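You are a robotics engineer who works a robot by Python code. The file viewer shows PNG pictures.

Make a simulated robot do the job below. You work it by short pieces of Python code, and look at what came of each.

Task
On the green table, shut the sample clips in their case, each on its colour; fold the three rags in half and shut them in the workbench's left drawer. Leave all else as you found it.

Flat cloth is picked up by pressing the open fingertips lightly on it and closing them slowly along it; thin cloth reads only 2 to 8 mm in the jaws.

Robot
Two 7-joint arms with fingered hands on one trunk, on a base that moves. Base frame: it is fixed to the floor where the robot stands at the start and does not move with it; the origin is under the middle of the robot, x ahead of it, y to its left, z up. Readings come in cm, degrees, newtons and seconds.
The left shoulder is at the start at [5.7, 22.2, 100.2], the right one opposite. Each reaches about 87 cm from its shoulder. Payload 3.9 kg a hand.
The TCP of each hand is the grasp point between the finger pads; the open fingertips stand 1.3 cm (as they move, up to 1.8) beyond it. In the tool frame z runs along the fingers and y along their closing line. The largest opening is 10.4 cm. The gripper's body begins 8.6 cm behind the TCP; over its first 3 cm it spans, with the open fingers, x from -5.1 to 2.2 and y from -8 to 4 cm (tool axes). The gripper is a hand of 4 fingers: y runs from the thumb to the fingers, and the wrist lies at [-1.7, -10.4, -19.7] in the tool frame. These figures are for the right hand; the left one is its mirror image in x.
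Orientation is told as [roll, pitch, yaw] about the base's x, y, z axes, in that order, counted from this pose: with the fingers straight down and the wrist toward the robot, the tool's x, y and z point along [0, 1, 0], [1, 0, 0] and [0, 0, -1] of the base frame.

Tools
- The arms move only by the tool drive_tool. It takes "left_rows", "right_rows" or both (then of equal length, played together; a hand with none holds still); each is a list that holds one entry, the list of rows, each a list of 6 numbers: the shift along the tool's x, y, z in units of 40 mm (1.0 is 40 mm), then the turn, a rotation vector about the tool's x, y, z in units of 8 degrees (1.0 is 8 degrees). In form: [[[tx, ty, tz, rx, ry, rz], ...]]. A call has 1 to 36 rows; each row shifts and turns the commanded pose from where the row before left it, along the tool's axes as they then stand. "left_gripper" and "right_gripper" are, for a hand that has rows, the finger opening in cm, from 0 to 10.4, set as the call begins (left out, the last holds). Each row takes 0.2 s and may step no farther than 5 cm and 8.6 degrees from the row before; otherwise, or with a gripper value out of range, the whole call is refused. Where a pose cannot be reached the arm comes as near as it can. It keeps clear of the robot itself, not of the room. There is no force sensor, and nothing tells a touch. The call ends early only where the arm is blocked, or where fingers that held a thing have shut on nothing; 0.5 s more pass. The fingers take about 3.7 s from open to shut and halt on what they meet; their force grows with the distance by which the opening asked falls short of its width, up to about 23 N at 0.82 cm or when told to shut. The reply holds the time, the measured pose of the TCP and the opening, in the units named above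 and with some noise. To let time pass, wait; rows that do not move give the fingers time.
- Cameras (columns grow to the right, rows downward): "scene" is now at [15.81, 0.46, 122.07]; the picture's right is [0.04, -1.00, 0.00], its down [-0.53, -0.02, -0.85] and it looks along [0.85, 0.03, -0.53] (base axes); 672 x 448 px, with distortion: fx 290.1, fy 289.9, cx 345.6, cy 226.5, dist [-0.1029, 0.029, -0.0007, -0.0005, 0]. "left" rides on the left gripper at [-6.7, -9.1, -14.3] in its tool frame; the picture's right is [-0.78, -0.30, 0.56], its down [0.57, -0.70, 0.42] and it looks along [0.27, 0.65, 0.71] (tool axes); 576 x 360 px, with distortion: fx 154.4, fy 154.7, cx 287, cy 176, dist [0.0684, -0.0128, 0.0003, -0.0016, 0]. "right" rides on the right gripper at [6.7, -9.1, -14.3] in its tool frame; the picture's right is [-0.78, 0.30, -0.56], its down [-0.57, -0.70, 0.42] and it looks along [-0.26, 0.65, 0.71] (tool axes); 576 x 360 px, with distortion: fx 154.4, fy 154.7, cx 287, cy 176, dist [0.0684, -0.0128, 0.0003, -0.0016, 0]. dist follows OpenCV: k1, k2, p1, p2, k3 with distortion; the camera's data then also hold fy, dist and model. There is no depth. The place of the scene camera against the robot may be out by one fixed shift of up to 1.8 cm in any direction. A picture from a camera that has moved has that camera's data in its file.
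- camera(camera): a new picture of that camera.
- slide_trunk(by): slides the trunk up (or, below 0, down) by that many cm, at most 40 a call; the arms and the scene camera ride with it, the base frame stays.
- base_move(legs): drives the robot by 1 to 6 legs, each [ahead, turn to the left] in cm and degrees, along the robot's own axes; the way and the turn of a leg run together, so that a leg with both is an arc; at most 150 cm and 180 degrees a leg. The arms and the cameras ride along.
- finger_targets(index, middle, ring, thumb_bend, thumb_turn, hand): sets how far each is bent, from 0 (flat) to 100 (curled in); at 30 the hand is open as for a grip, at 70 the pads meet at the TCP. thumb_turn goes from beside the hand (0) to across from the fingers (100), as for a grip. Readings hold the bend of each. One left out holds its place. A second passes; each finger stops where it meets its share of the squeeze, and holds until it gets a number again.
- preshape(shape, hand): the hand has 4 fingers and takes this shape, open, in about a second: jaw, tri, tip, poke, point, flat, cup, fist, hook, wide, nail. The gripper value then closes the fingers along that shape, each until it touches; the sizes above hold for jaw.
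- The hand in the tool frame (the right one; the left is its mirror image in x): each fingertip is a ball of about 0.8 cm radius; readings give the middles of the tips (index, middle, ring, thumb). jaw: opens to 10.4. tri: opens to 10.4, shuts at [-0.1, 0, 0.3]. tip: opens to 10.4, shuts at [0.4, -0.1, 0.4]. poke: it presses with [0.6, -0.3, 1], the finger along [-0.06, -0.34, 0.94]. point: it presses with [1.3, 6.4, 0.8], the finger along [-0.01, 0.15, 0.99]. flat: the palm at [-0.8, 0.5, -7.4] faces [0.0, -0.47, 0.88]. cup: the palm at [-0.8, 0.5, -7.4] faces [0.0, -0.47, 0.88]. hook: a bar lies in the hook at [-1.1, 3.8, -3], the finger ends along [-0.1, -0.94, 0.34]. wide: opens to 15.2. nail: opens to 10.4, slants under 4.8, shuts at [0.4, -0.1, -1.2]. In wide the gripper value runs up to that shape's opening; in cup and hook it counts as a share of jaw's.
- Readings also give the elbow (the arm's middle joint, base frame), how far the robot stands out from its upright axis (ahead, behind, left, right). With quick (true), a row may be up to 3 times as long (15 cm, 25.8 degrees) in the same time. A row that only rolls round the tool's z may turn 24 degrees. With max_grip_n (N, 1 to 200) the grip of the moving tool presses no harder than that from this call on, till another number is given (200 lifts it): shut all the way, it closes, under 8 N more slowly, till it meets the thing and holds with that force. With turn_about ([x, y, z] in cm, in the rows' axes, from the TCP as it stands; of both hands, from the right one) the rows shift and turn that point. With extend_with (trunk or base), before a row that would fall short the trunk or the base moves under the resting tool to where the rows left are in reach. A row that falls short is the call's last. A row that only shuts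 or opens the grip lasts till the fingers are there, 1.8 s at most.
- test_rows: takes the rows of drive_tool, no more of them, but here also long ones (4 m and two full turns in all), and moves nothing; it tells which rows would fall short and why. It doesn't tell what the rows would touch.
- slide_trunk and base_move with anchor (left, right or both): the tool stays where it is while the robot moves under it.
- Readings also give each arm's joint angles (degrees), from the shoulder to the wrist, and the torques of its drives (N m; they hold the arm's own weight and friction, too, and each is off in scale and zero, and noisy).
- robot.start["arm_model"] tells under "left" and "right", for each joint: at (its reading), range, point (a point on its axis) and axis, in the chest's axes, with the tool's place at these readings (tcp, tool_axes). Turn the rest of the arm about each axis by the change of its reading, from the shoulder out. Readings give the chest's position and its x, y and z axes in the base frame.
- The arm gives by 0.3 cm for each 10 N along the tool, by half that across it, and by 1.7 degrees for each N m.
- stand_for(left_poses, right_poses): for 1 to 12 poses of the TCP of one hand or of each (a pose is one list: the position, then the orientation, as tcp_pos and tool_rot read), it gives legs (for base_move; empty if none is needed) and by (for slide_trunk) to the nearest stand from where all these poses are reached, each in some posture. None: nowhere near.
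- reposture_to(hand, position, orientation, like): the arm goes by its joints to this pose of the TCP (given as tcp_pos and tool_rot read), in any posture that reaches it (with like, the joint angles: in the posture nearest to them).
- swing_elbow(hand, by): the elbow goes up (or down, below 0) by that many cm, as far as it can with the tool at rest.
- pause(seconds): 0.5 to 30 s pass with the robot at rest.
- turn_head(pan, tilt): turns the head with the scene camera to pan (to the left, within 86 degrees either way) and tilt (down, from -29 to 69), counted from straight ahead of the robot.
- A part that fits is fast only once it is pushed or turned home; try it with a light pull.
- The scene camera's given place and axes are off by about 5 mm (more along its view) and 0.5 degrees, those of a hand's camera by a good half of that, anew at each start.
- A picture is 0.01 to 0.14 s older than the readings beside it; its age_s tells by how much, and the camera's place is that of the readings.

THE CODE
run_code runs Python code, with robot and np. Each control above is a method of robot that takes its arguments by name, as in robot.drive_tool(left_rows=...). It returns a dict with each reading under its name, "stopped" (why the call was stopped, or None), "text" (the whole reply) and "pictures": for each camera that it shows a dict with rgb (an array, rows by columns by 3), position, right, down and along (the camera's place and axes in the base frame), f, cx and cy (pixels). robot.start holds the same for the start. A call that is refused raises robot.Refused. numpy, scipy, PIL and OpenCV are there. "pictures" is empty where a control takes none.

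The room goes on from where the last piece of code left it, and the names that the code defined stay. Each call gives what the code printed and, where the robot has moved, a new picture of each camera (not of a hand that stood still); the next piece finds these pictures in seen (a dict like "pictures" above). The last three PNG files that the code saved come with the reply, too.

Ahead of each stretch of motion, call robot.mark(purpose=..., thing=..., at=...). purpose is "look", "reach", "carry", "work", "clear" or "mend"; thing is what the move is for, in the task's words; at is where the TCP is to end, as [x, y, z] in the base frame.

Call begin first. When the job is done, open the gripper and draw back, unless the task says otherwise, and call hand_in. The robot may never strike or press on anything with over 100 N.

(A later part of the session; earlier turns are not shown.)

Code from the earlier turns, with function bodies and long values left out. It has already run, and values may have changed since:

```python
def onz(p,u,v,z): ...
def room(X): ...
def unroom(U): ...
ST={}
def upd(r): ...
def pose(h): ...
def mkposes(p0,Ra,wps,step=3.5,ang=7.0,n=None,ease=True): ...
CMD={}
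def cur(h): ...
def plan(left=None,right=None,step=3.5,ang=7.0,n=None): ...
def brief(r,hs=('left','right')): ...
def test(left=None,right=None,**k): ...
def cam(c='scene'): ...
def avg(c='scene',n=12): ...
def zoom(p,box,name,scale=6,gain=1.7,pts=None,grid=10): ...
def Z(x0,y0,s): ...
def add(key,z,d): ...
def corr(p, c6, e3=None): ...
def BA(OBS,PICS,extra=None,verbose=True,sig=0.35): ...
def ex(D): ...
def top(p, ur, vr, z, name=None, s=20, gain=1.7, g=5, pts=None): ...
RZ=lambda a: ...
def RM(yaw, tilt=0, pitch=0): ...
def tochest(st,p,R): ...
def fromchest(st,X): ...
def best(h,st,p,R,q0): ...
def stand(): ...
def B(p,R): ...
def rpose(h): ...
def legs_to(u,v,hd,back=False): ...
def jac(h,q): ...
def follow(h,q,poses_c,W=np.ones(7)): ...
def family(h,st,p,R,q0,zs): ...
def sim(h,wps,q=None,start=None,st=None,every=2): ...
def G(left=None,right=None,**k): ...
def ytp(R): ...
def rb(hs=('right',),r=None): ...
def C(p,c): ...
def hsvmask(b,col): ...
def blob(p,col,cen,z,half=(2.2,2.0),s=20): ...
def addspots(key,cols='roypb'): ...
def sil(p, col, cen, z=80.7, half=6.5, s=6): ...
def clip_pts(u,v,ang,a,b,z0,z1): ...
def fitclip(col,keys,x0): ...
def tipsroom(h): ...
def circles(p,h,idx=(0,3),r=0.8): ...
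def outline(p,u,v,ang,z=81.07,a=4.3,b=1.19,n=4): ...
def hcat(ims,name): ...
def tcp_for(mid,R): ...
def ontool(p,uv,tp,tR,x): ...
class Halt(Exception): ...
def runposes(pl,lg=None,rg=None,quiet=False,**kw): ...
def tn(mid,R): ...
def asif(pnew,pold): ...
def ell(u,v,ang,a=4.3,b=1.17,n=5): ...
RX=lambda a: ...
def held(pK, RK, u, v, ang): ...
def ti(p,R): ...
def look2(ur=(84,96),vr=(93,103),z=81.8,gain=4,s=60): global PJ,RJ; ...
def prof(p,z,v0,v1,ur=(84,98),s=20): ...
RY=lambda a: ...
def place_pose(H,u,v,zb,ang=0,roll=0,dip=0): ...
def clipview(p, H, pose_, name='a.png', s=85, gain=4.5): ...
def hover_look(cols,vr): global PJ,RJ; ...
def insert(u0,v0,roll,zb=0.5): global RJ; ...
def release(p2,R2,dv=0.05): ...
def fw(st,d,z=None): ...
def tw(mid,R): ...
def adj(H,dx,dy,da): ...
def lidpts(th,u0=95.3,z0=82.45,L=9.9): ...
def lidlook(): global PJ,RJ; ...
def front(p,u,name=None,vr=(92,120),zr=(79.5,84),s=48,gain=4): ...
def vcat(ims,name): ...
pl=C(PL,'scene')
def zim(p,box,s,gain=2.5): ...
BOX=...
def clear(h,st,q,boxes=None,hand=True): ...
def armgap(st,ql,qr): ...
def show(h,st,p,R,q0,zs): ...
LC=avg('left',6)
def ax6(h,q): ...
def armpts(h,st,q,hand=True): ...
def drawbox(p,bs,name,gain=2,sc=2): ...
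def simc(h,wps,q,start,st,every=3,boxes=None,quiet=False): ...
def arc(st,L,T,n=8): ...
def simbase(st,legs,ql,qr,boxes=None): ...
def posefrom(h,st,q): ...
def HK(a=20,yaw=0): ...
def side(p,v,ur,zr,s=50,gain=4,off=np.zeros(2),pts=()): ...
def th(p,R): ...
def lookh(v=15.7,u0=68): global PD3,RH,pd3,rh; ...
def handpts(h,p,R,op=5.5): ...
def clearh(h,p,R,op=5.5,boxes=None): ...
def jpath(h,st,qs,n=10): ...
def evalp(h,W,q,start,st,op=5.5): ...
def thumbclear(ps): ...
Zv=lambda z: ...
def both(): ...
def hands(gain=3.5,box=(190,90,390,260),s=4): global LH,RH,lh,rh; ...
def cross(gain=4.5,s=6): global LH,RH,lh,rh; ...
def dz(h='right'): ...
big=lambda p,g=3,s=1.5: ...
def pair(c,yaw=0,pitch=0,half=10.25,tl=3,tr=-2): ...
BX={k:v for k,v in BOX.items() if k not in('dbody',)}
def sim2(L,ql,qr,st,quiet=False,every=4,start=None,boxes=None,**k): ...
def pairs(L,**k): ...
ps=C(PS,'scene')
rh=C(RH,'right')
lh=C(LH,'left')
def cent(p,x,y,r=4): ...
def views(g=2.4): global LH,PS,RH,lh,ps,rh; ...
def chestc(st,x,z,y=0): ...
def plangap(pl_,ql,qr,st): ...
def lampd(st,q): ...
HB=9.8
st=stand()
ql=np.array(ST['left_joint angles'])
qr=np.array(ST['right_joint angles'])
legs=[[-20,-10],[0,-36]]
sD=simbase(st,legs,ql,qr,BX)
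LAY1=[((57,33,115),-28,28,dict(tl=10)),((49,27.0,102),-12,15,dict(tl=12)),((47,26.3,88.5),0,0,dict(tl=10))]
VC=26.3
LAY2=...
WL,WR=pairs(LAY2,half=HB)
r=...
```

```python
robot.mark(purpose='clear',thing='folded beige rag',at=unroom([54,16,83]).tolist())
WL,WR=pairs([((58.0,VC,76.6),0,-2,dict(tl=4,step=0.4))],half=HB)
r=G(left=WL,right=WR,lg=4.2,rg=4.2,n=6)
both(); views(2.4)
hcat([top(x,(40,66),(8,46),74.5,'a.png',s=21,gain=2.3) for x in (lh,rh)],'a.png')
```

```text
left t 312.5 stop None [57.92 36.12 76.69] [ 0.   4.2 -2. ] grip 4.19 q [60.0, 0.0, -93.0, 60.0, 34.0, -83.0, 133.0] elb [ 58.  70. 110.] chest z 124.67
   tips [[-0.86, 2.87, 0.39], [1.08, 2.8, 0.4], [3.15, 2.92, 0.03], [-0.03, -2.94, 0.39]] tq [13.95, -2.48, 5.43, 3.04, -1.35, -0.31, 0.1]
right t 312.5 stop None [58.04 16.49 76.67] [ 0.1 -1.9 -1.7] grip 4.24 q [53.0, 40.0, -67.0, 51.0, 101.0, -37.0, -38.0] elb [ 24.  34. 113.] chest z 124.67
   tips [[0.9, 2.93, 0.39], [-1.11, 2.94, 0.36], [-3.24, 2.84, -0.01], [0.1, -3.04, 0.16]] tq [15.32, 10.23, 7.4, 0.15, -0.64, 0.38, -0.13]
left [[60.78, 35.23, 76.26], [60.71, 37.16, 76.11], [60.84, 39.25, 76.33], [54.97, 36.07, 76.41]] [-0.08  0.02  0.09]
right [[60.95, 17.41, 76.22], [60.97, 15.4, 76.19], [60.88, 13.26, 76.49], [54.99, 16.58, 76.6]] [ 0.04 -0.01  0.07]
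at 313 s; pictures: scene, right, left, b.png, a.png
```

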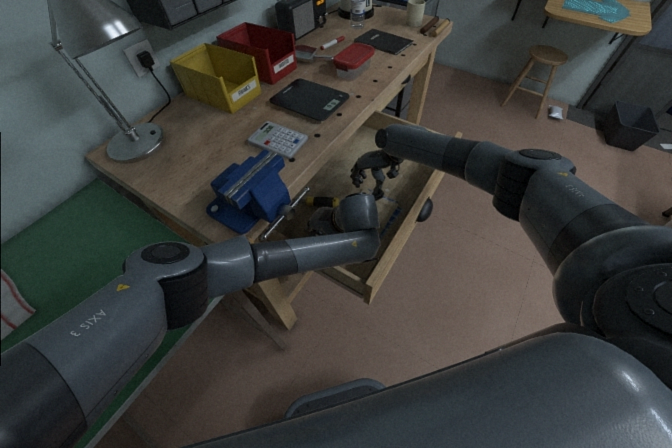

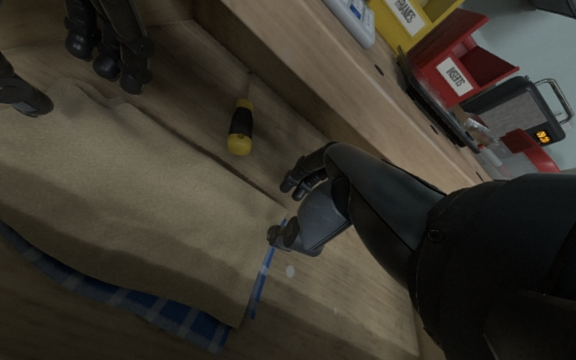

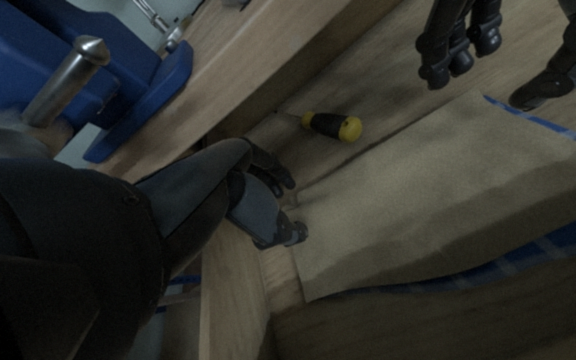

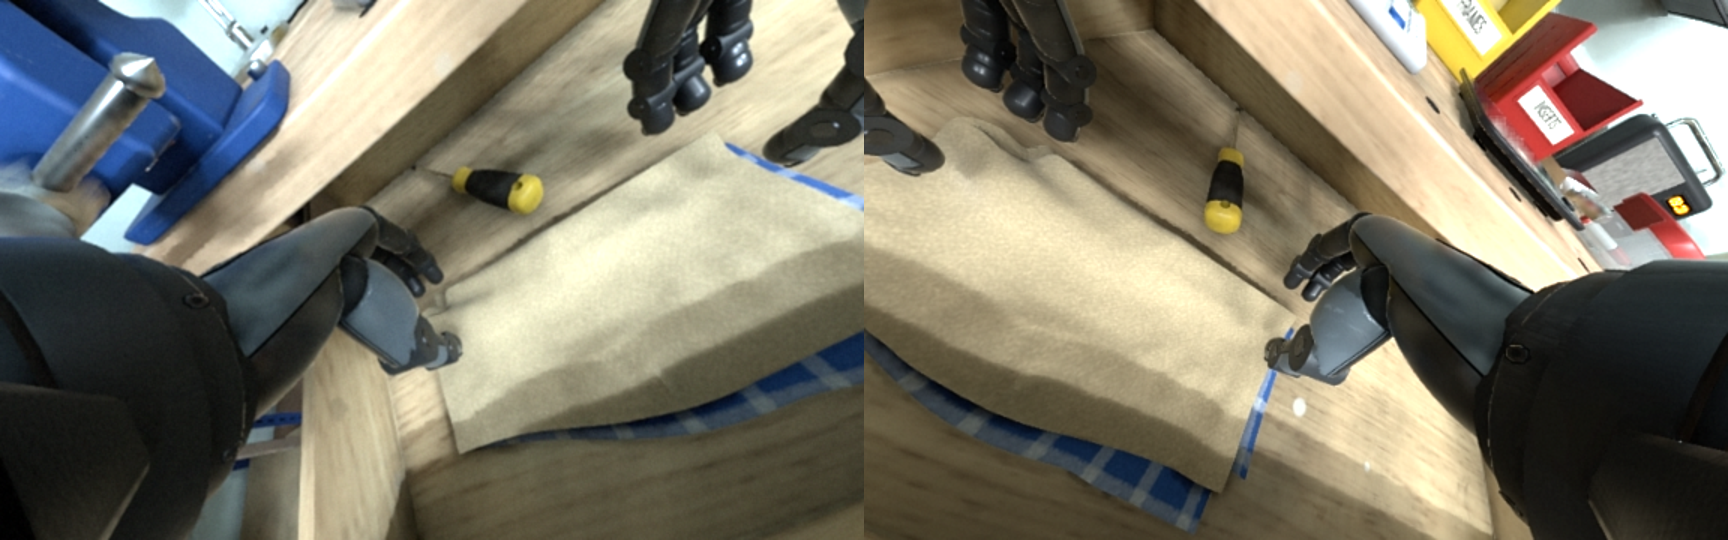

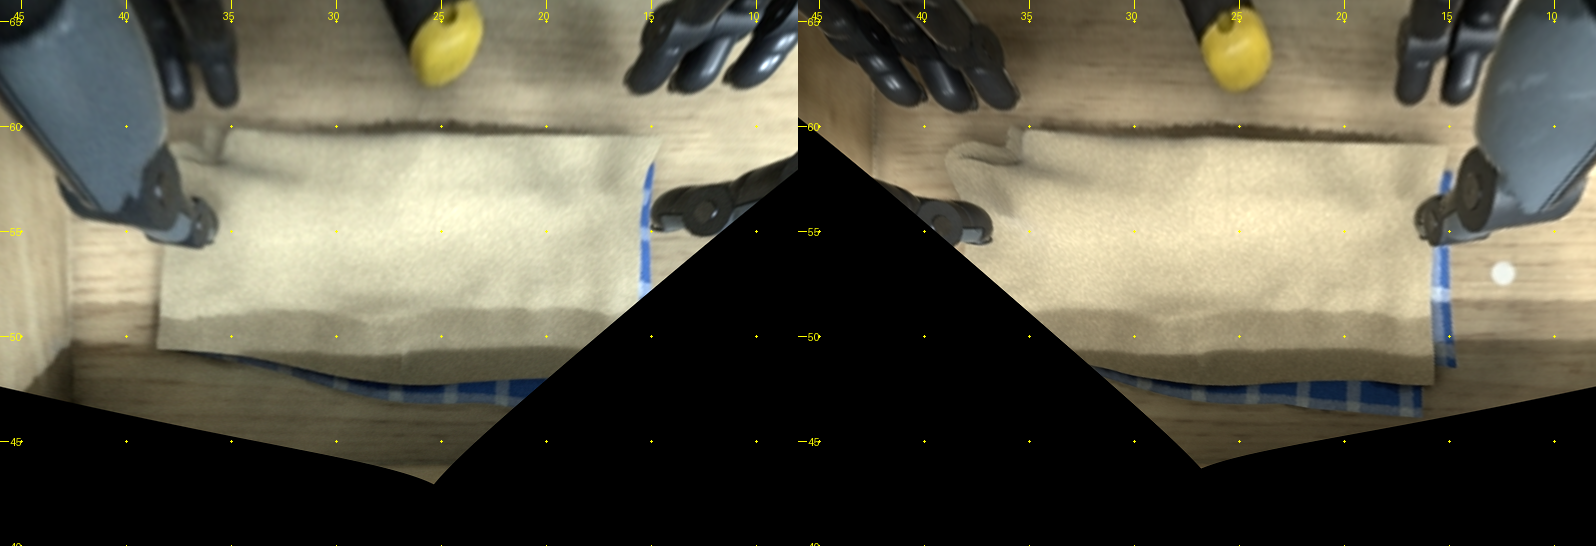

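```python
lc=C(LC,'left'); s1=(41.26,78.62,19.92,0)
pix=[(665,540),(700,500),(790,448),(830,443),(880,458),(1000,545),(1140,665),(657,590),(670,650),(705,715)]
for z in (15,22,30):
    print(z,[tuple((RZ(-s1[2])@(room(onz(lc,x/2,y/2,z))-[s1[0],s1[1],0]))[:2].round(0)) for x,y in pix])
print(room(onz(lc,808/2,438/2,0)),room(onz(lc,822/2,438/2,0)))
BT={k:v for k,v in BX.items() if k not in('table','lamp')}
for s3 in [(46,79,10,124.6),(47,81,12,124.6),(46,79,10,117),(45,78,14,117)]:
    print(s3)
    show('left',s3,(116.1,115.2,81.7),RM(0,2),[40,10,-40,55,15,-50,40],[s3[3]-21,s3[3]-18,s3[3]-15])
    for q_,e,el in family('right',s3,(115.6,95.6,81.7),RM(0,-5),[48,44,-69,77,31,-47,67],[109,113]): print('   right',q_.round(0),'e%.1f'%e,el.round(0),clear('right',s3,q_,BT),lampd(s3,q_))
```

```text
15 [(np.float64(23.0), np.float64(14.0)), (np.float64(25.0), np.float64(5.0)), (np.float64(24.0), np.float64(-14.0)), (np.float64(21.0), np.float64(-20.0)), (np.float64(16.0), np.float64(-24.0)), (np.float64(1.0), np.float64(-25.0)), (np.float64(-13.0), np.float64(-25.0)), (np.float64(18.0), np.float64(19.0)), (np.float64(12.0), np.float64(22.0)), (np.float64(5.0), np.float64(22.0))]
22 [(np.float64(23.0), np.float64(14.0)), (np.float64(24.0), np.float64(6.0)), (np.float64(23.0), np.float64(-11.0)), (np.float64(21.0), np.float64(-16.0)), (np.float64(16.0), np.float64(-20.0)), (np.float64(3.0), np.float64(-21.0)), (np.float64(-10.0), np.float64(-21.0)), (np.float64(18.0), np.float64(19.0)), (np.float64(13.0), np.float64(21.0)), (np.float64(7.0), np.float64(21.0))]
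30 [(np.float64(22.0), np.float64(15.0)), (np.float64(24.0), np.float64(7.0)), (np.float64(23.0), np.float64(-7.0)), (np.float64(21.0), np.float64(-12.0)), (np.float64(17.0), np.float64(-15.0)), (np.float64(6.0), np.float64(-16.0)), (np.float64(-5.0), np.float64(-16.0)), (np.float64(19.0), np.float64(19.0)), (np.float64(14.0), np.float64(21.0)), (np.float64(9.0), np.float64(21.0))]
[72.41 62.49  0.  ] [71.86 59.93  0.  ]
(46, 79, 10, 124.6)
   left [ 45.  12.  -6.  43.  23. -49.  -4.] e0.1 m35 [ 72. 109. 107.] (6.2, 'table', 14)
   left [ 46.  12.  -7.  42.  23. -49.  -4.] e0.0 m35 [ 72. 109. 107.] (6.2, 'table', 14)
   left [ 55.  -1.  38.  35.  -8. -49. -22.] e0.0 m22 [ 75. 104. 110.] (6.2, 'table', 14)
   right [ 55.  -2. -55.  36.  13. -52.  72.] e0.0 [ 80.  70. 109.] (11.7, 'case', 10) 21.7
   right [ 67.   7. -88.  44.  39. -48.  87.] e0.0 [ 83.  68. 113.] (11.4, 'case', 10) 16.6
(47, 81, 12, 124.6)
   left [ 44.   9.  -7.  46.  19. -50.  -2.] e0.0 m32 [ 72. 110. 106.] (6.2, 'table', 14)
   left [ 44.  16. -23.  48.  29. -48.   6.] e0.0 m39 [ 71. 113. 107.] (4.4, 'post', 5)
   left [ 49.  28. -50.  52.  47. -41.  21.] e0.0 m50 [ 72. 117. 110.] (0.5, 'post', 5)
   right [ 54.  14. -69.  55.  22. -57.  82.] e0.0 [ 84.  66. 109.] (9.6, 'vise', 4) 16.7
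   right [ 64.  18. -87.  58.  34. -52.  92.] e0.0 [ 86.  65. 113.] (11.4, 'case', 10) 13.3
(46, 79, 10, 117)
   left [ 44.  11.   0.  56.  17. -63.  -4.] e0.0 m34 [ 72. 109.  99.] (6.2, 'table', 14)
   left [ 45.  11.   0.  56.  17. -62.  -4.] e0.0 m34 [ 72. 109.  99.] (6.2, 'table', 14)
   left [ 46.  31. -33.  61.  42. -54.  14.] e0.0 m54 [ 71. 116. 102.] (1.5, 'post', 5)
   right [ 72.  17. -84.  60.  41. -58.  87.] e0.0 [ 86.  64. 109.] (8.5, 'vise', 3) 14.4
   right [ 81.  18. -99.  62.  52. -52.  95.] e0.0 [ 87.  65. 113.] (11.3, 'vise', 3) 12.5
(45, 78, 14, 117)
   left [ 53.  11.  -8.  43.  24. -56.  -3.] e0.1 m34 [ 72. 109. 103.] (6.2, 'table', 14)
   left [ 53.  11.  -8.  43.  24. -56.  -3.] e0.1 m34 [ 72. 109. 103.] (6.2, 'table', 14)
   left [ 53.  12.  -8.  43.  24. -56.  -3.] e0.0 m35 [ 72. 109. 103.] (6.2, 'table', 14)
   right [ 70.  21. -83.  61.  41. -58.  88.] e0.0 [ 86.  64. 109.] (8.3, 'vise', 3) 13.9
   right [ 79.  22. -98.  63.  51. -52.  96.] e0.0 [ 87.  65. 113.] (11.1, 'vise', 3) 12.1
at 313 s; pictures: none, as the robot has not moved
```

```python
st=stand(); ql=np.array(ST['left_joint angles']); qr=np.array(ST['right_joint angles'])
WL,WR=pairs([(chestc(st,62,107,5),st[2],20,dict(tl=3,half=10.6))]); print(WL[0][0],WR[0][0])
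WLx=[((54,36,82.5),RM(-8,6,5),2.5),((50,41,91),RM(-32,10,18)),((55,45,101),RM(-42,8,25)),((65,48,106.5),RM(-42,6,24)),WL[0]]
WRx=[((55,15.5,82.5),RM(-3,-2,0),2.5),((53,18,94),RM(-15,-2,8)),((56,24,104),RM(-32,-2,18)),WR[0]]
a=simc('left',WLx,ql,rpose('left'),st,4,BX); b=simc('right',WRx,qr,rpose('right'),st,4,BX)
print(min(clearh('left',*x,op=4.5,boxes=BX) for x in mkposes(*rpose('left'),WLx)[1:]),min(clearh('right',*x,op=4.5,boxes=BX) for x in mkposes(*rpose('right'),WRx)[1:]))
pl_=plan([B(w[0],w[1])+tuple(w[2:]) for w in WLx],[B(w[0],w[1])+tuple(w[2:]) for w in WRx]); print(min(plangap(pl_,ql,qr,st)))
ql2=family('left',st,*WL[0][:2],a[0],[118,110,104,100.5])[-1][0]; print(ql2.round(0))
s3=simbase(st,[[0,47],[20.7,4]],ql2,b[0],BX)
def legclear(s):
    out=np.array([(25,0),(25,5),(23.5,13),(21,17.5),(16,21.5),(3,23),(-10,23)]); out=np.r_[out[::-1],out[1:]*[1,-1]]
    P=np.concatenate([np.linspace(out[i],out[i+1],8) for i in range(len(out)-1)]); P=P@RZ(s[2])[:2,:2].T+s[:2]
    return [round(float(np.linalg.norm(np.maximum(np.maximum(np.array(BOX[k])[:2,0]-P,P-np.array(BOX[k])[:2,1]),0),axis=1).min()),1) for k in('tleg1','tleg2')]
print(legclear(s3),lampd(s3,b[0]))
x=sim2([((115,105,90),0,2,dict(tl=2,tr=-5)),((115.8,105.4,81.7),0,0,dict(tl=2,tr=-5))],ql2,b[0],s3,every=3,half=9.8,boxes=BT)
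```

```text
[ 80.6   50.29 107.  ] [ 66.27  34.67 107.  ]
[53. 37. 85.] [ 65.   7. -96.  85.  24. -94. 135.] e0.0 m21 elb [ 62.  71. 112.] wr [ 41.  44. 102.] (4.8, 'vbar', 14)
[51. 42. 94.] [  72.   22. -102.  114.   11.  -99.  133.] e0.0 m16 elb [ 68.  74. 117.] wr [ 40.  55. 108.] (7.9, 'vbar', 14)
[ 58.  46. 102.] [  79.   44. -101.  133.    8.  -93.  124.] e0.0 m11 elb [ 73.  81. 124.] wr [ 47.  60. 116.] (9.0, 'vise', 14)
[ 68.  48. 107.] [ 82.  66. -98. 136.  13. -75. 114.] e0.0 m8 elb [ 75.  91. 129.] wr [ 57.  62. 120.] (9.5, 'vise', 14)
[ 81.  50. 107.] [ 83.  78. -98. 125.  21. -53. 102.] e0.0 m19 elb [ 74.  97. 131.] wr [ 70.  63. 122.] (10.3, 'vise', 14)
rows 20 worst (0.8, 'vbar', 14, 0) margin 6
[54. 16. 85.] [ 53.  63. -71.  82.  92. -30. -13.] e0.0 m62 elb [ 15.  30. 119.] wr [ 43.  15. 105.] (11.6, 'dfront', 14)
[54. 20. 96.] [ 49.  80. -69. 109.  52. -26.  40.] e0.0 m35 elb [  7.  31. 124.] wr [ 40.  22. 114.] (18.2, 'vbar', 14)
[ 58.  26. 105.] [ 45.  74. -58. 123.  24. -51.  74.] e0.0 m21 elb [  9.  31. 121.] wr [ 43.  33. 120.] (15.0, 'vise', 14)
[ 66.  35. 107.] [ 56.  51. -64. 118.  16. -77.  83.] e0.0 m26 elb [ 21.  31. 117.] wr [ 53.  44. 122.] (10.5, 'vise', 14)
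rows 16 worst (8.5, 'bench', 14, 0) margin 21
(0.8, 'vbar', 7) (4.3, 'vise', 2)
4.0
[ 22.  21. -20. 119.   2. -79.  35.]
[24.4, 80.7, 4.5, 124.7] L (4.7, 'sh1', 4) R (10.3, 'vise', 14)
[44.9, 83.0, 8.5, 124.7] L (1.9, 'sh1', 4) R (7.9, 'lamp', 4)
[4.6, 14.3] 8.0
[109. 111. 100.] [ 26.  23. -18. 102.  12. -71.  28.] e0.0 m42 elb [ 63. 117. 102.] wr [ 94. 112. 117.] (2.5, 'sh1', 4)
[113. 114.  92.] [ 35.  23. -20.  79.  23. -63.  19.] e0.0 m46 elb [ 67. 117. 105.] wr [101. 116. 111.] (1.9, 'post', 5)
[116. 115.  84.] [ 41.  20. -23.  56.  28. -52.  12.] e0.0 m43 elb [ 70. 115. 106.] wr [105. 117. 104.] (2.7, 'post', 5)
[116. 115.  82.] [ 44.  18. -24.  48.  29. -47.  10.] e0.0 m41 elb [ 71. 114. 107.] wr [105. 118. 101.] (3.3, 'post', 5)
rows 10 worst (1.8, 'post', 5, 6) margin 30
[111.  91.  99.] [ 58.  37. -68.  97.  20. -72.  84.] e0.0 m43 elb [ 83.  55. 115.] wr [ 97.  87. 116.] (8.0, 'vise', 4)
[115.  95.  90.] [ 62.  20. -71.  67.  29. -62.  81.] e0.0 m43 elb [ 83.  64. 113.] wr [104.  92. 109.] (10.8, 'vise', 4)
[116.  96.  82.] [ 61.   9. -75.  45.  30. -50.  79.] e0.0 m32 elb [ 81.  69. 111.] wr [105.  92. 101.] (11.5, 'case', 10)
rows 9 worst (8.0, 'vise', 4, 2) margin 32
gap 2.6 L (1.8, 'post', 5, 6) 30 0.0 (11.8, 'wall', 7) R (8.0, 'vise', 4, 2) 32 0.0 (11.8, 'wall', 7)
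at 313 s; pictures: none, as the robot has not moved
```

```python
WLx=[((54.5,35.8,80),RM(-5,5,3),2.5),((52.5,37,85),RM(-14,7,8)),((50,41,91),RM(-32,10,18)),((55,45,101),RM(-42,8,25)),((65,48,106.5),RM(-42,6,24)),WL[0]]
robot.mark(purpose='clear',thing='folded beige rag',at=unroom(WRx[-1][0]).tolist())
r=G(left=WLx,right=WRx)
views(); top(ps,(40,72),(5,48),74.5,'a.png',s=22,gain=2.4); PSB=ps
robot.mark(purpose='reach',thing='striped rag',at=unroom([106,88,107]).tolist())
r=upd(robot.swing_elbow(hand='left',by=-(room(ST['left_elbow'])[2]-99.3))); CMD.clear(); rb(('left',))
st=stand(); ql=np.array(ST['left_joint angles']); qr=np.array(ST['right_joint angles'])
s3=simbase(st,[[0,44],[20.5,7]],ql,qr,BX); print(legclear(s3),lampd(s3,qr))
x=sim2([((115,105,90),0,2,dict(tl=1,tr=-6)),((115.8,105.4,81.7),0,0,dict(tl=1,tr=-6))],ql,qr,s3,every=3,half=9.8,boxes=BT)
```

```text
left t 317.7 stop None [ 80.57  50.35 106.97] [-42.5   3.3  20. ] grip 4.19 q [84.0, 78.0, -99.0, 125.0, 21.0, -53.0, 103.0] elb [ 74.  97. 131.] chest z 124.59
   tips [[-0.86, 2.87, 0.39], [1.08, 2.8, 0.4], [3.15, 2.92, 0.03], [-0.03, -2.94, 0.39]] tq [12.79, 3.04, 8.4, 0.62, -1.27, -0.01, 0.07]
right t 317.7 stop None [ 66.33  34.73 107.02] [-42.2  -1.9  20. ] grip 4.24 q [55.0, 50.0, -62.0, 118.0, 16.0, -77.0, 81.0] elb [ 21.  31. 117.] chest z 124.59
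   tips [[0.9, 2.93, 0.39], [-1.11, 2.94, 0.36], [-3.24, 2.84, -0.01], [0.1, -3.04, 0.16]] tq [12.69, 5.66, 10.31, 1.27, -1.8, 0.07, -0.13]
left t 320.2 stop None [ 80.53  50.36 106.98] [-42.7   3.1  20. ] grip 4.19 q [21.0, 17.0, -18.0, 119.0, -0.0, -80.0, 31.0] elb [ 59.  88. 100.] chest z 124.61
   tips [[-0.86, 2.87, 0.39], [1.08, 2.8, 0.4], [3.15, 2.92, 0.03], [-0.03, -2.94, 0.39]] tq [11.86, 0.55, 2.86, 7.68, -1.17, 0.96, 0.2]
[24.3, 80.7, 1.5, 124.6] L (6.9, 'sh1', 4) R (10.4, 'vise', 14)
[44.7, 82.5, 8.5, 124.6] L (3.3, 'sh1', 4) R (8.1, 'lamp', 5)
[4.3, 14.9] 8.3
[109. 110. 100.] [ 25.  19. -16. 101.  10. -72.  25.] e0.0 m42 elb [ 63. 115. 101.] wr [ 94. 111. 117.] (3.3, 'sh1', 4)
[113. 114.  92.] [ 35.  20. -16.  77.  20. -64.  16.] e0.0 m43 elb [ 67. 116. 104.] wr [101. 115. 111.] (3.3, 'post', 5)
[116. 115.  84.] [ 42.  18. -19.  55.  25. -53.   9.] e0.0 m41 elb [ 70. 114. 106.] wr [105. 117. 104.] (3.8, 'post', 5)
[116. 115.  82.] [ 44.  16. -20.  46.  26. -48.   8.] e0.0 m39 elb [ 71. 113. 107.] wr [105. 117. 101.] (4.4, 'post', 5)
rows 10 worst (3.1, 'post', 5, 6) margin 30
[110.  90. 100.] [ 57.  38. -66. 100.  19. -73.  83.] e0.0 m42 elb [ 82.  54. 114.] wr [ 96.  86. 117.] (7.6, 'vise', 4)
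[114.  94.  92.] [ 60.  25. -69.  76.  25. -65.  82.] e0.0 m48 elb [ 83.  61. 113.] wr [102.  90. 111.] (8.7, 'vise', 4)
[116.  95.  84.] [ 61.  12. -73.  52.  29. -53.  80.] e0.0 m35 elb [ 82.  67. 111.] wr [105.  92. 104.] (11.7, 'vise', 4)
[116.  96.  82.] [ 61.   8. -74.  43.  30. -48.  78.] e0.0 m31 elb [ 81.  69. 111.] wr [105.  92. 101.] (11.5, 'case', 10)
rows 10 worst (7.4, 'vise', 4, 3) margin 31
gap 3.4 L (3.1, 'post', 5, 6) 30 0.0 (11.8, 'wall', 7) R (7.4, 'vise', 4, 3) 31 0.0 (11.8, 'wall', 7)
at 320 s; pictures: scene, right, left, b.png, a.png
```

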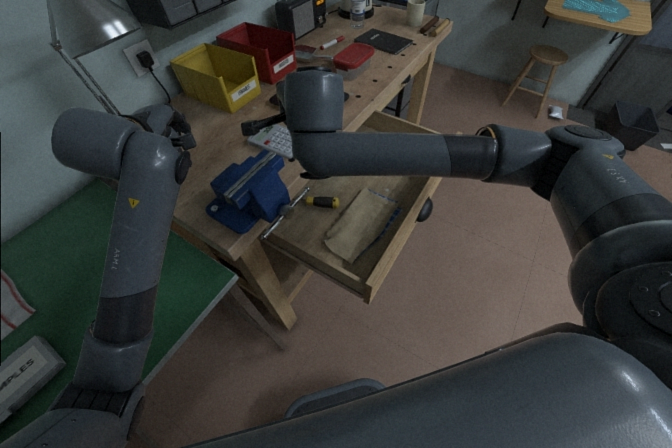

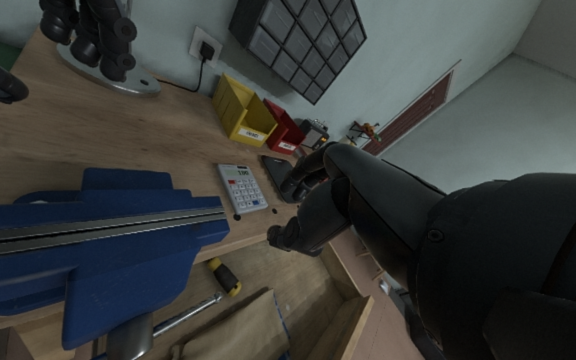

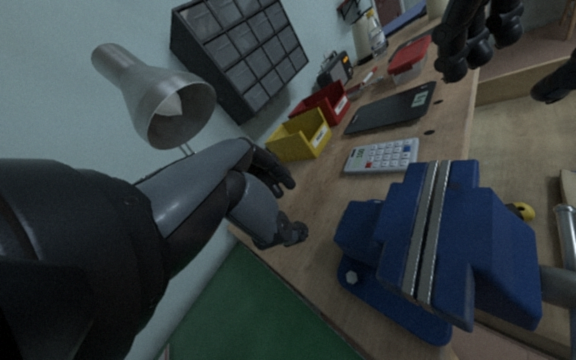

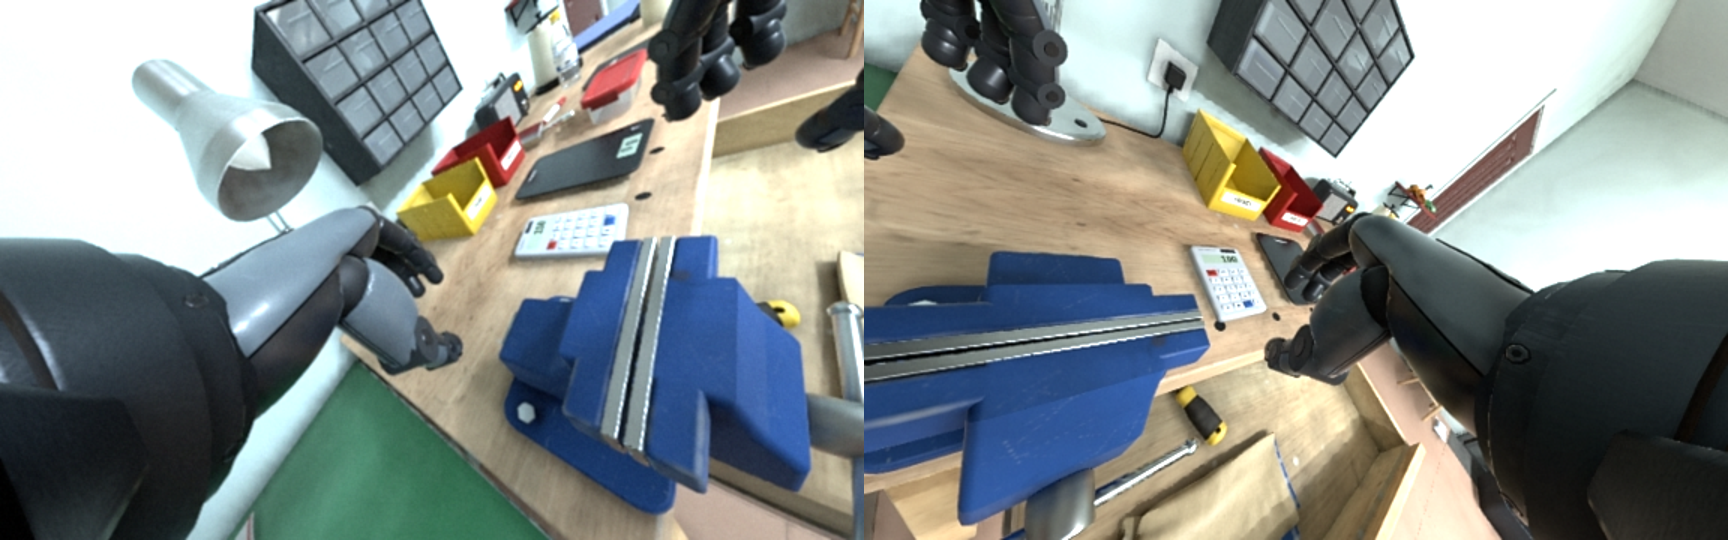

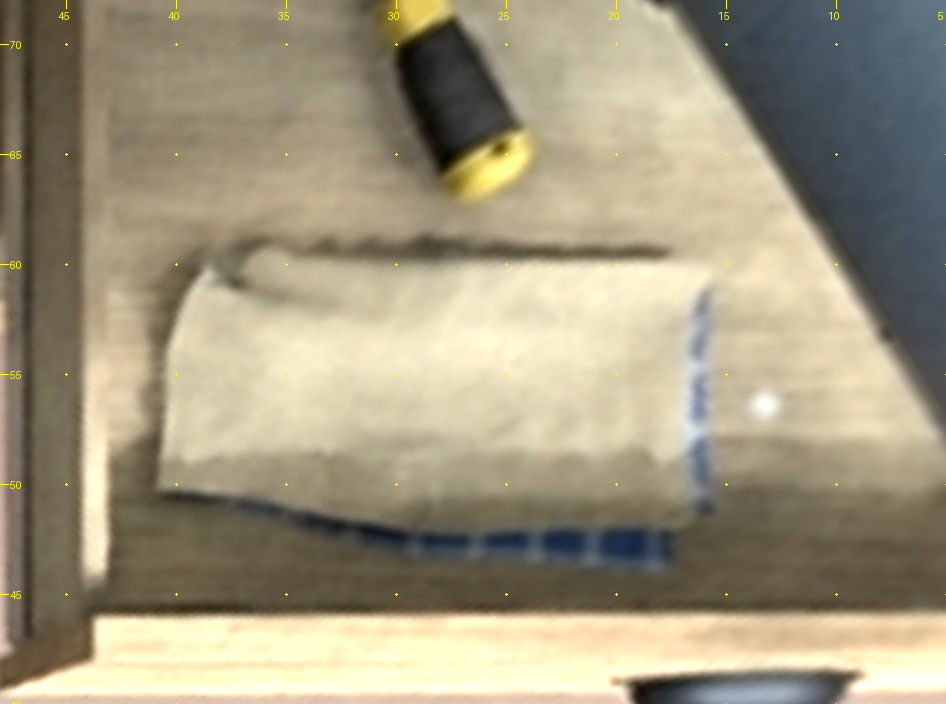

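```python
r=upd(robot.base_move(legs=[[0,44],[20.5,6.5]])); CMD.clear(); print(r['stopped'],stand()); rb(('left','right'))
st=stand(); print(legclear(st))
views(); hcat([top(x,(97,132),(88,123),80.8,'a.png',s=17,gain=2.6,g=2) for x in (lh,rh,ps)],'a.png')
drawbox(ps,[((78,84),(122.3,128),(60,130))],'c.png')
```

```text
None (np.float64(45.05244594778277), np.float64(82.37821322486977), np.float64(7.6377339346769775), np.float64(124.61))
left t 324.3 stop None [104.36 106.13 106.81] [ 7.8  3.  20. ] grip 4.19 q [21.0, 17.0, -18.0, 119.0, -1.0, -80.0, 32.0] elb [ 62. 114. 100.] chest z 124.61
   tips [[-0.86, 2.87, 0.39], [1.08, 2.8, 0.4], [3.15, 2.92, 0.03], [-0.03, -2.94, 0.39]] tq [12.62, -0.2, 2.87, 8.1, -1.05, 0.88, 0.14]
right t 324.3 stop None [107.26  85.15 106.91] [ 8.  -1.9 19.9] grip 4.24 q [55.0, 50.0, -62.0, 118.0, 16.0, -77.0, 81.0] elb [ 80.  48. 117.] chest z 124.61
   tips [[0.9, 2.93, 0.39], [-1.11, 2.94, 0.36], [-3.24, 2.84, -0.01], [0.1, -3.04, 0.16]] tq [12.36, 6.0, 10.72, 1.19, -1.68, 0.06, -0.16]
[4.0, 14.9]
at 324 s; pictures: scene, right, left, b.png, a.png, c.png
```

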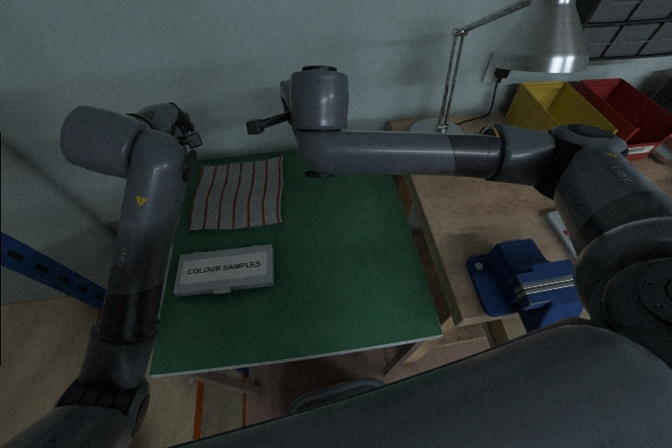

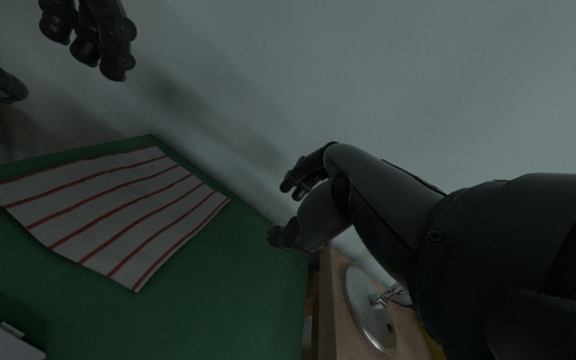

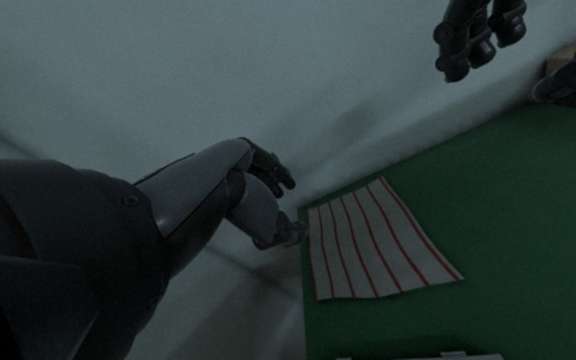

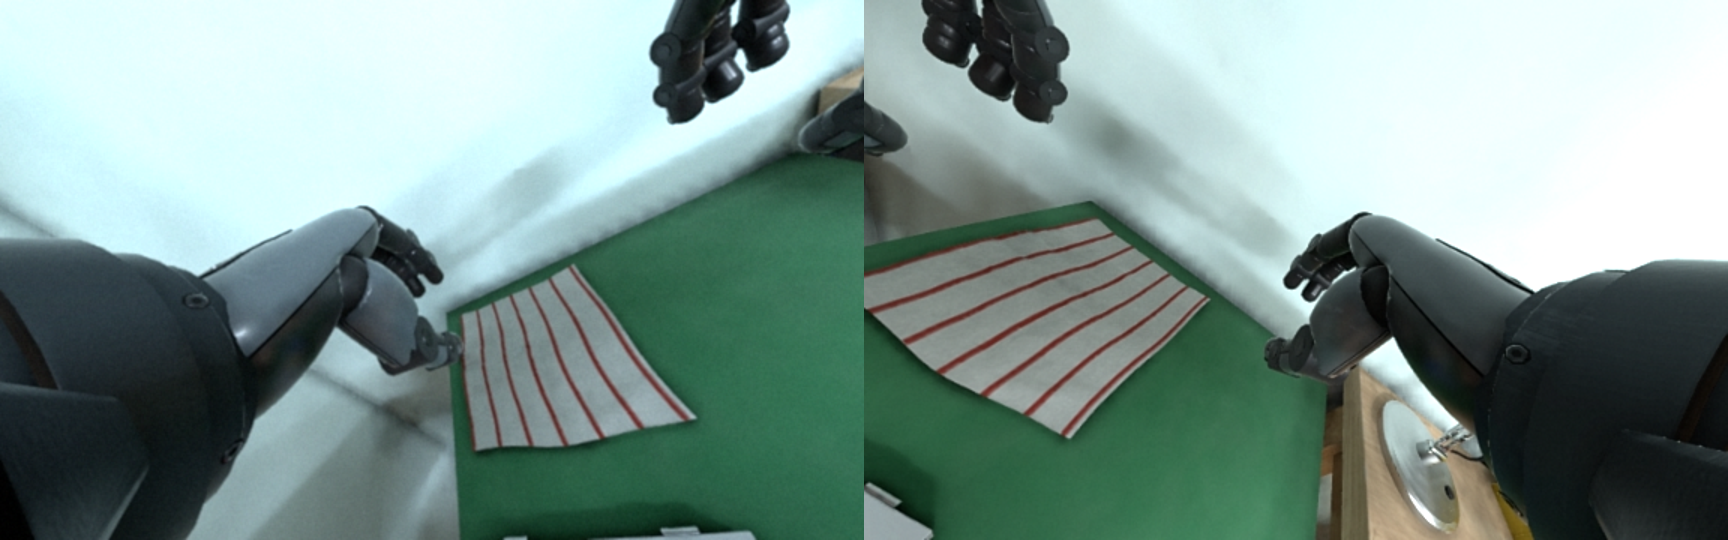

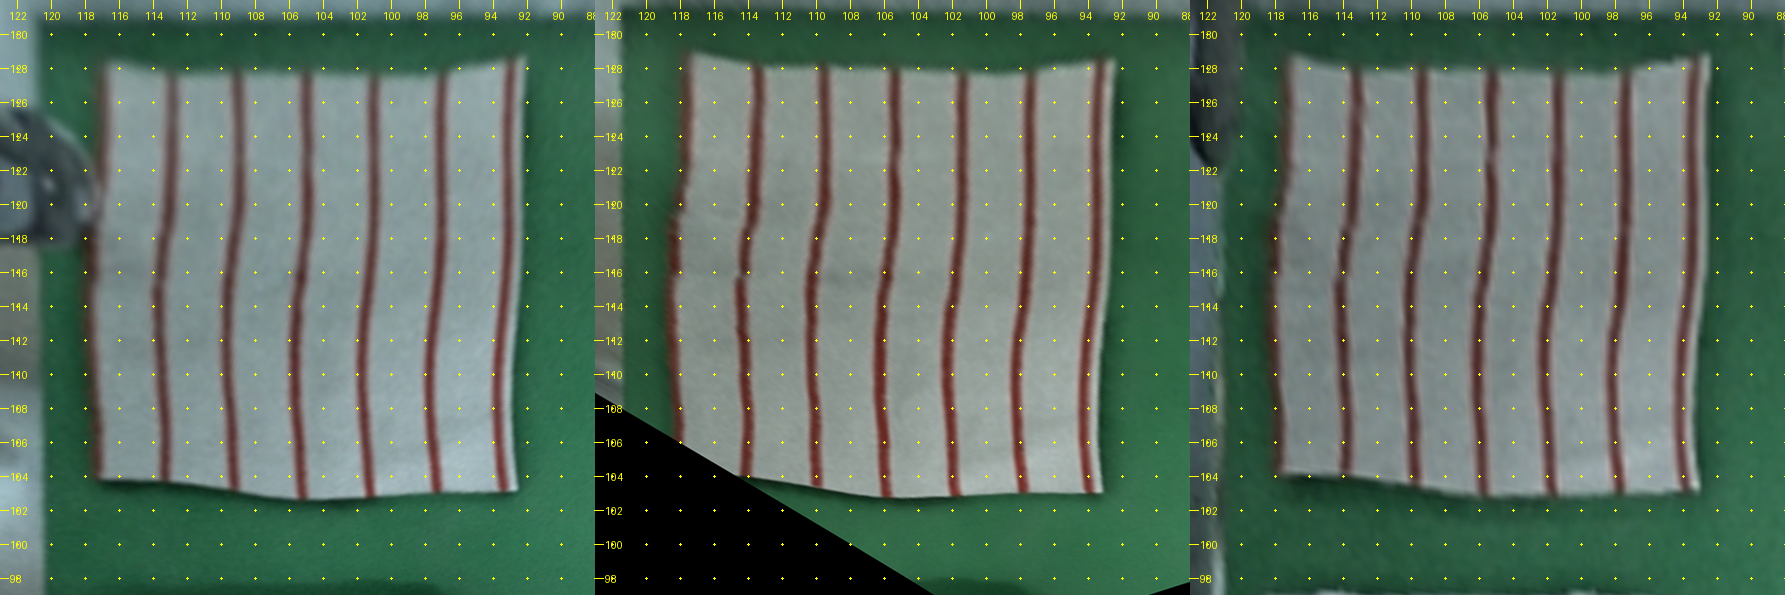

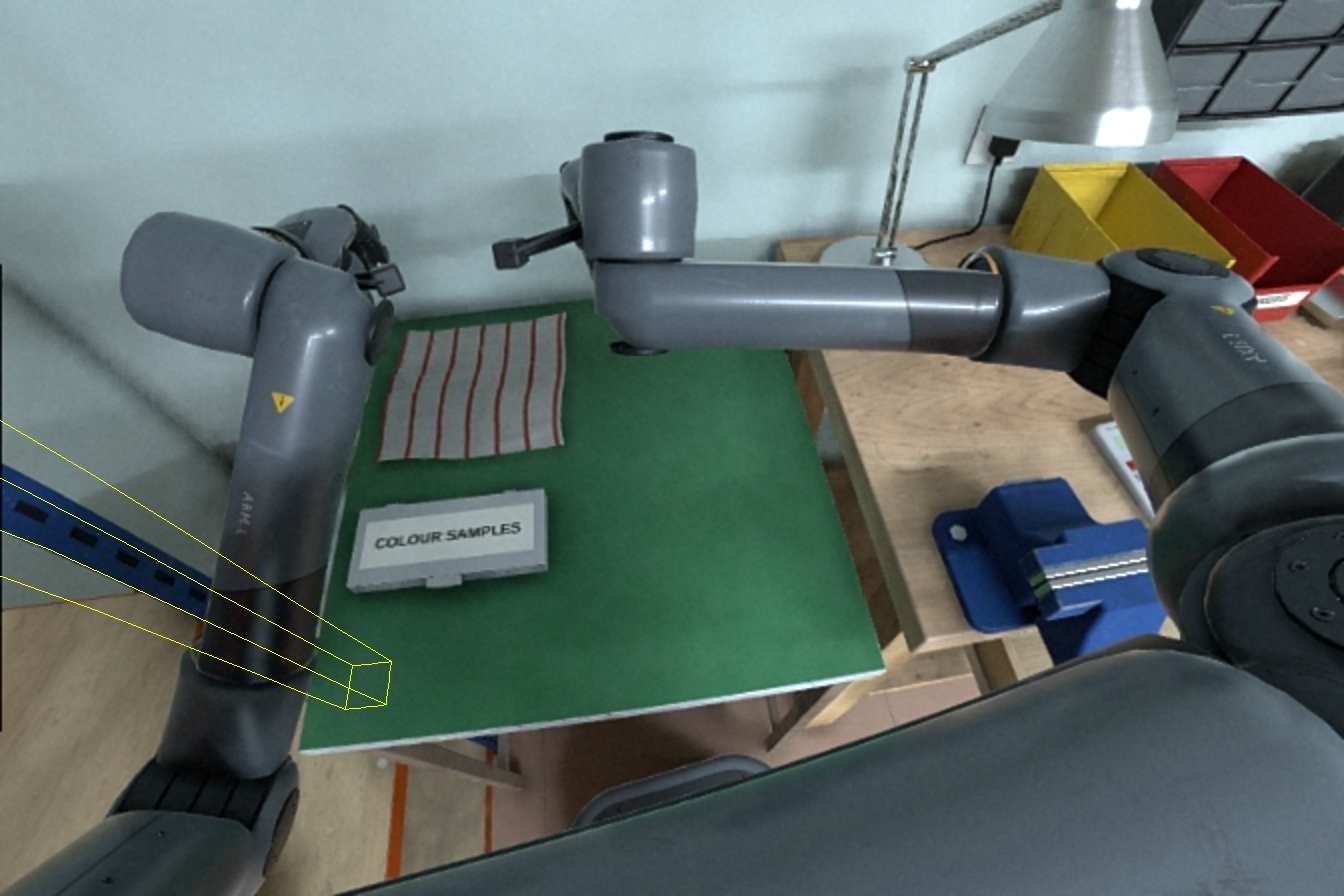

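```python
RLw=RM(0,2,0); RRw=RM(0,-3,0)
PLw=np.array([116.1,115.1,0]); PRw=np.array([115.6,95.5,0])
robot.mark(purpose='reach',thing='striped rag',at=unroom(PRw+Zv(81.7)).tolist())
WL=[(PLw+[-1.5,-2,92],RM(0,2,4))]; WR=[(PRw+[-1.0,-2.5,92],RM(0,-3,4))]
WL2=[(PLw+Zv(84),RLw,2.7),(PLw+Zv(82.3),RLw,0.7)]; WR2=[(PRw+Zv(84),RRw,2.7),(PRw+Zv(82.2),RRw,0.7)]
test(left=[B(w[0],w[1]) for w in WL+WL2],right=[B(w[0],w[1]) for w in WR+WR2])
r=G(left=WL,right=WR,lg=4.6,rg=4.2)
c=clear('left',stand(),np.array(ST['left_joint angles']),BT); print(c)
if c[0]>2:
    r=G(left=WL2,right=WR2)
    both(); st=stand(); print(clear('left',st,np.array(ST['left_joint angles']),BT),armgap(st,np.array(ST['left_joint angles']),np.array(ST['right_joint angles'])))
    cross(s=4.5); hcat([top(x,(99,131),(89,122),80.8,'a.png',s=22,gain=2.8,g=2,pts=np.r_[tipsroom('left'),tipsroom('right')]) for x in (lh,rh)],'a.png')
```

```text
10 rows: every row is in reach
left fingertips at the last pose, as now bent (base frame): [[81.1, 143.4, 82.1], [80.4, 145.3, 82.1], [79.9, 147.4, 82.4], [75.2, 142.6, 82.2]]
right fingertips at the last pose, as now bent (base frame): [[85.7, 126.2, 82.0], [86.3, 124.3, 81.9], [86.9, 122.3, 82.2], [80.3, 123.7, 82.1]]
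left t 326.6 stop None [114.44 113.05  92.11] [0.2 2.1 4. ] grip 4.56 q [36.0, 20.0, -16.0, 75.0, 22.0, -64.0, 14.0] elb [ 68. 115. 104.] chest z 124.57
   tips [[-1.0, 3.13, 0.34], [1.07, 3.17, 0.3], [3.2, 3.08, -0.04], [-0.04, -3.2, 0.31]] tq [17.17, 2.27, 3.5, 8.75, -1.08, 0.8, 0.15]
right t 326.6 stop None [114.46  92.85  92.11] [ 0. -3.  4.] grip 4.24 q [61.0, 22.0, -69.0, 72.0, 26.0, -67.0, 80.0] elb [ 83.  62. 113.] chest z 124.57
   tips [[0.9, 2.93, 0.39], [-1.11, 2.94, 0.36], [-3.24, 2.84, -0.01], [0.1, -3.04, 0.16]] tq [15.5, 4.98, 9.04, 1.89, -1.59, 0.15, -0.2]
(3.6, 'post', 5)
left t 328.6 stop None [116.06 115.01  82.47] [0.2 2.  0.1] grip 4.56 q [43.0, 17.0, -18.0, 50.0, 27.0, -49.0, 8.0] elb [ 71. 113. 106.] chest z 124.62
   tips [[-1.0, 3.13, 0.34], [1.07, 3.17, 0.3], [3.2, 3.08, -0.04], [-0.04, -3.2, 0.31]] tq [17.63, 3.34, 2.34, 8.53, -0.94, 0.67, 0.18]
right t 328.6 stop None [115.53  95.34  82.27] [ 0.  -2.9  0.2] grip 4.24 q [62.0, 6.0, -74.0, 42.0, 29.0, -52.0, 77.0] elb [ 81.  69. 111.] chest z 124.62
   tips [[0.9, 2.93, 0.39], [-1.11, 2.94, 0.36], [-3.24, 2.84, -0.01], [0.1, -3.04, 0.16]] tq [15.22, 3.4, 5.71, 1.3, -1.51, 0.03, -0.13]
left [[119.2, 114.01, 82.17], [119.23, 116.08, 82.14], [119.13, 118.22, 82.4], [112.86, 114.95, 82.16]] [-0.04 -0.09  0.17]
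right [[118.46, 96.26, 81.94], [118.47, 94.25, 81.86], [118.37, 92.11, 82.13], [112.49, 95.45, 82.1]] [-0.07 -0.16  0.07]
(4.3, 'post', 5) 2.8
at 329 s; pictures: scene, right, left, b.png, a.png
```

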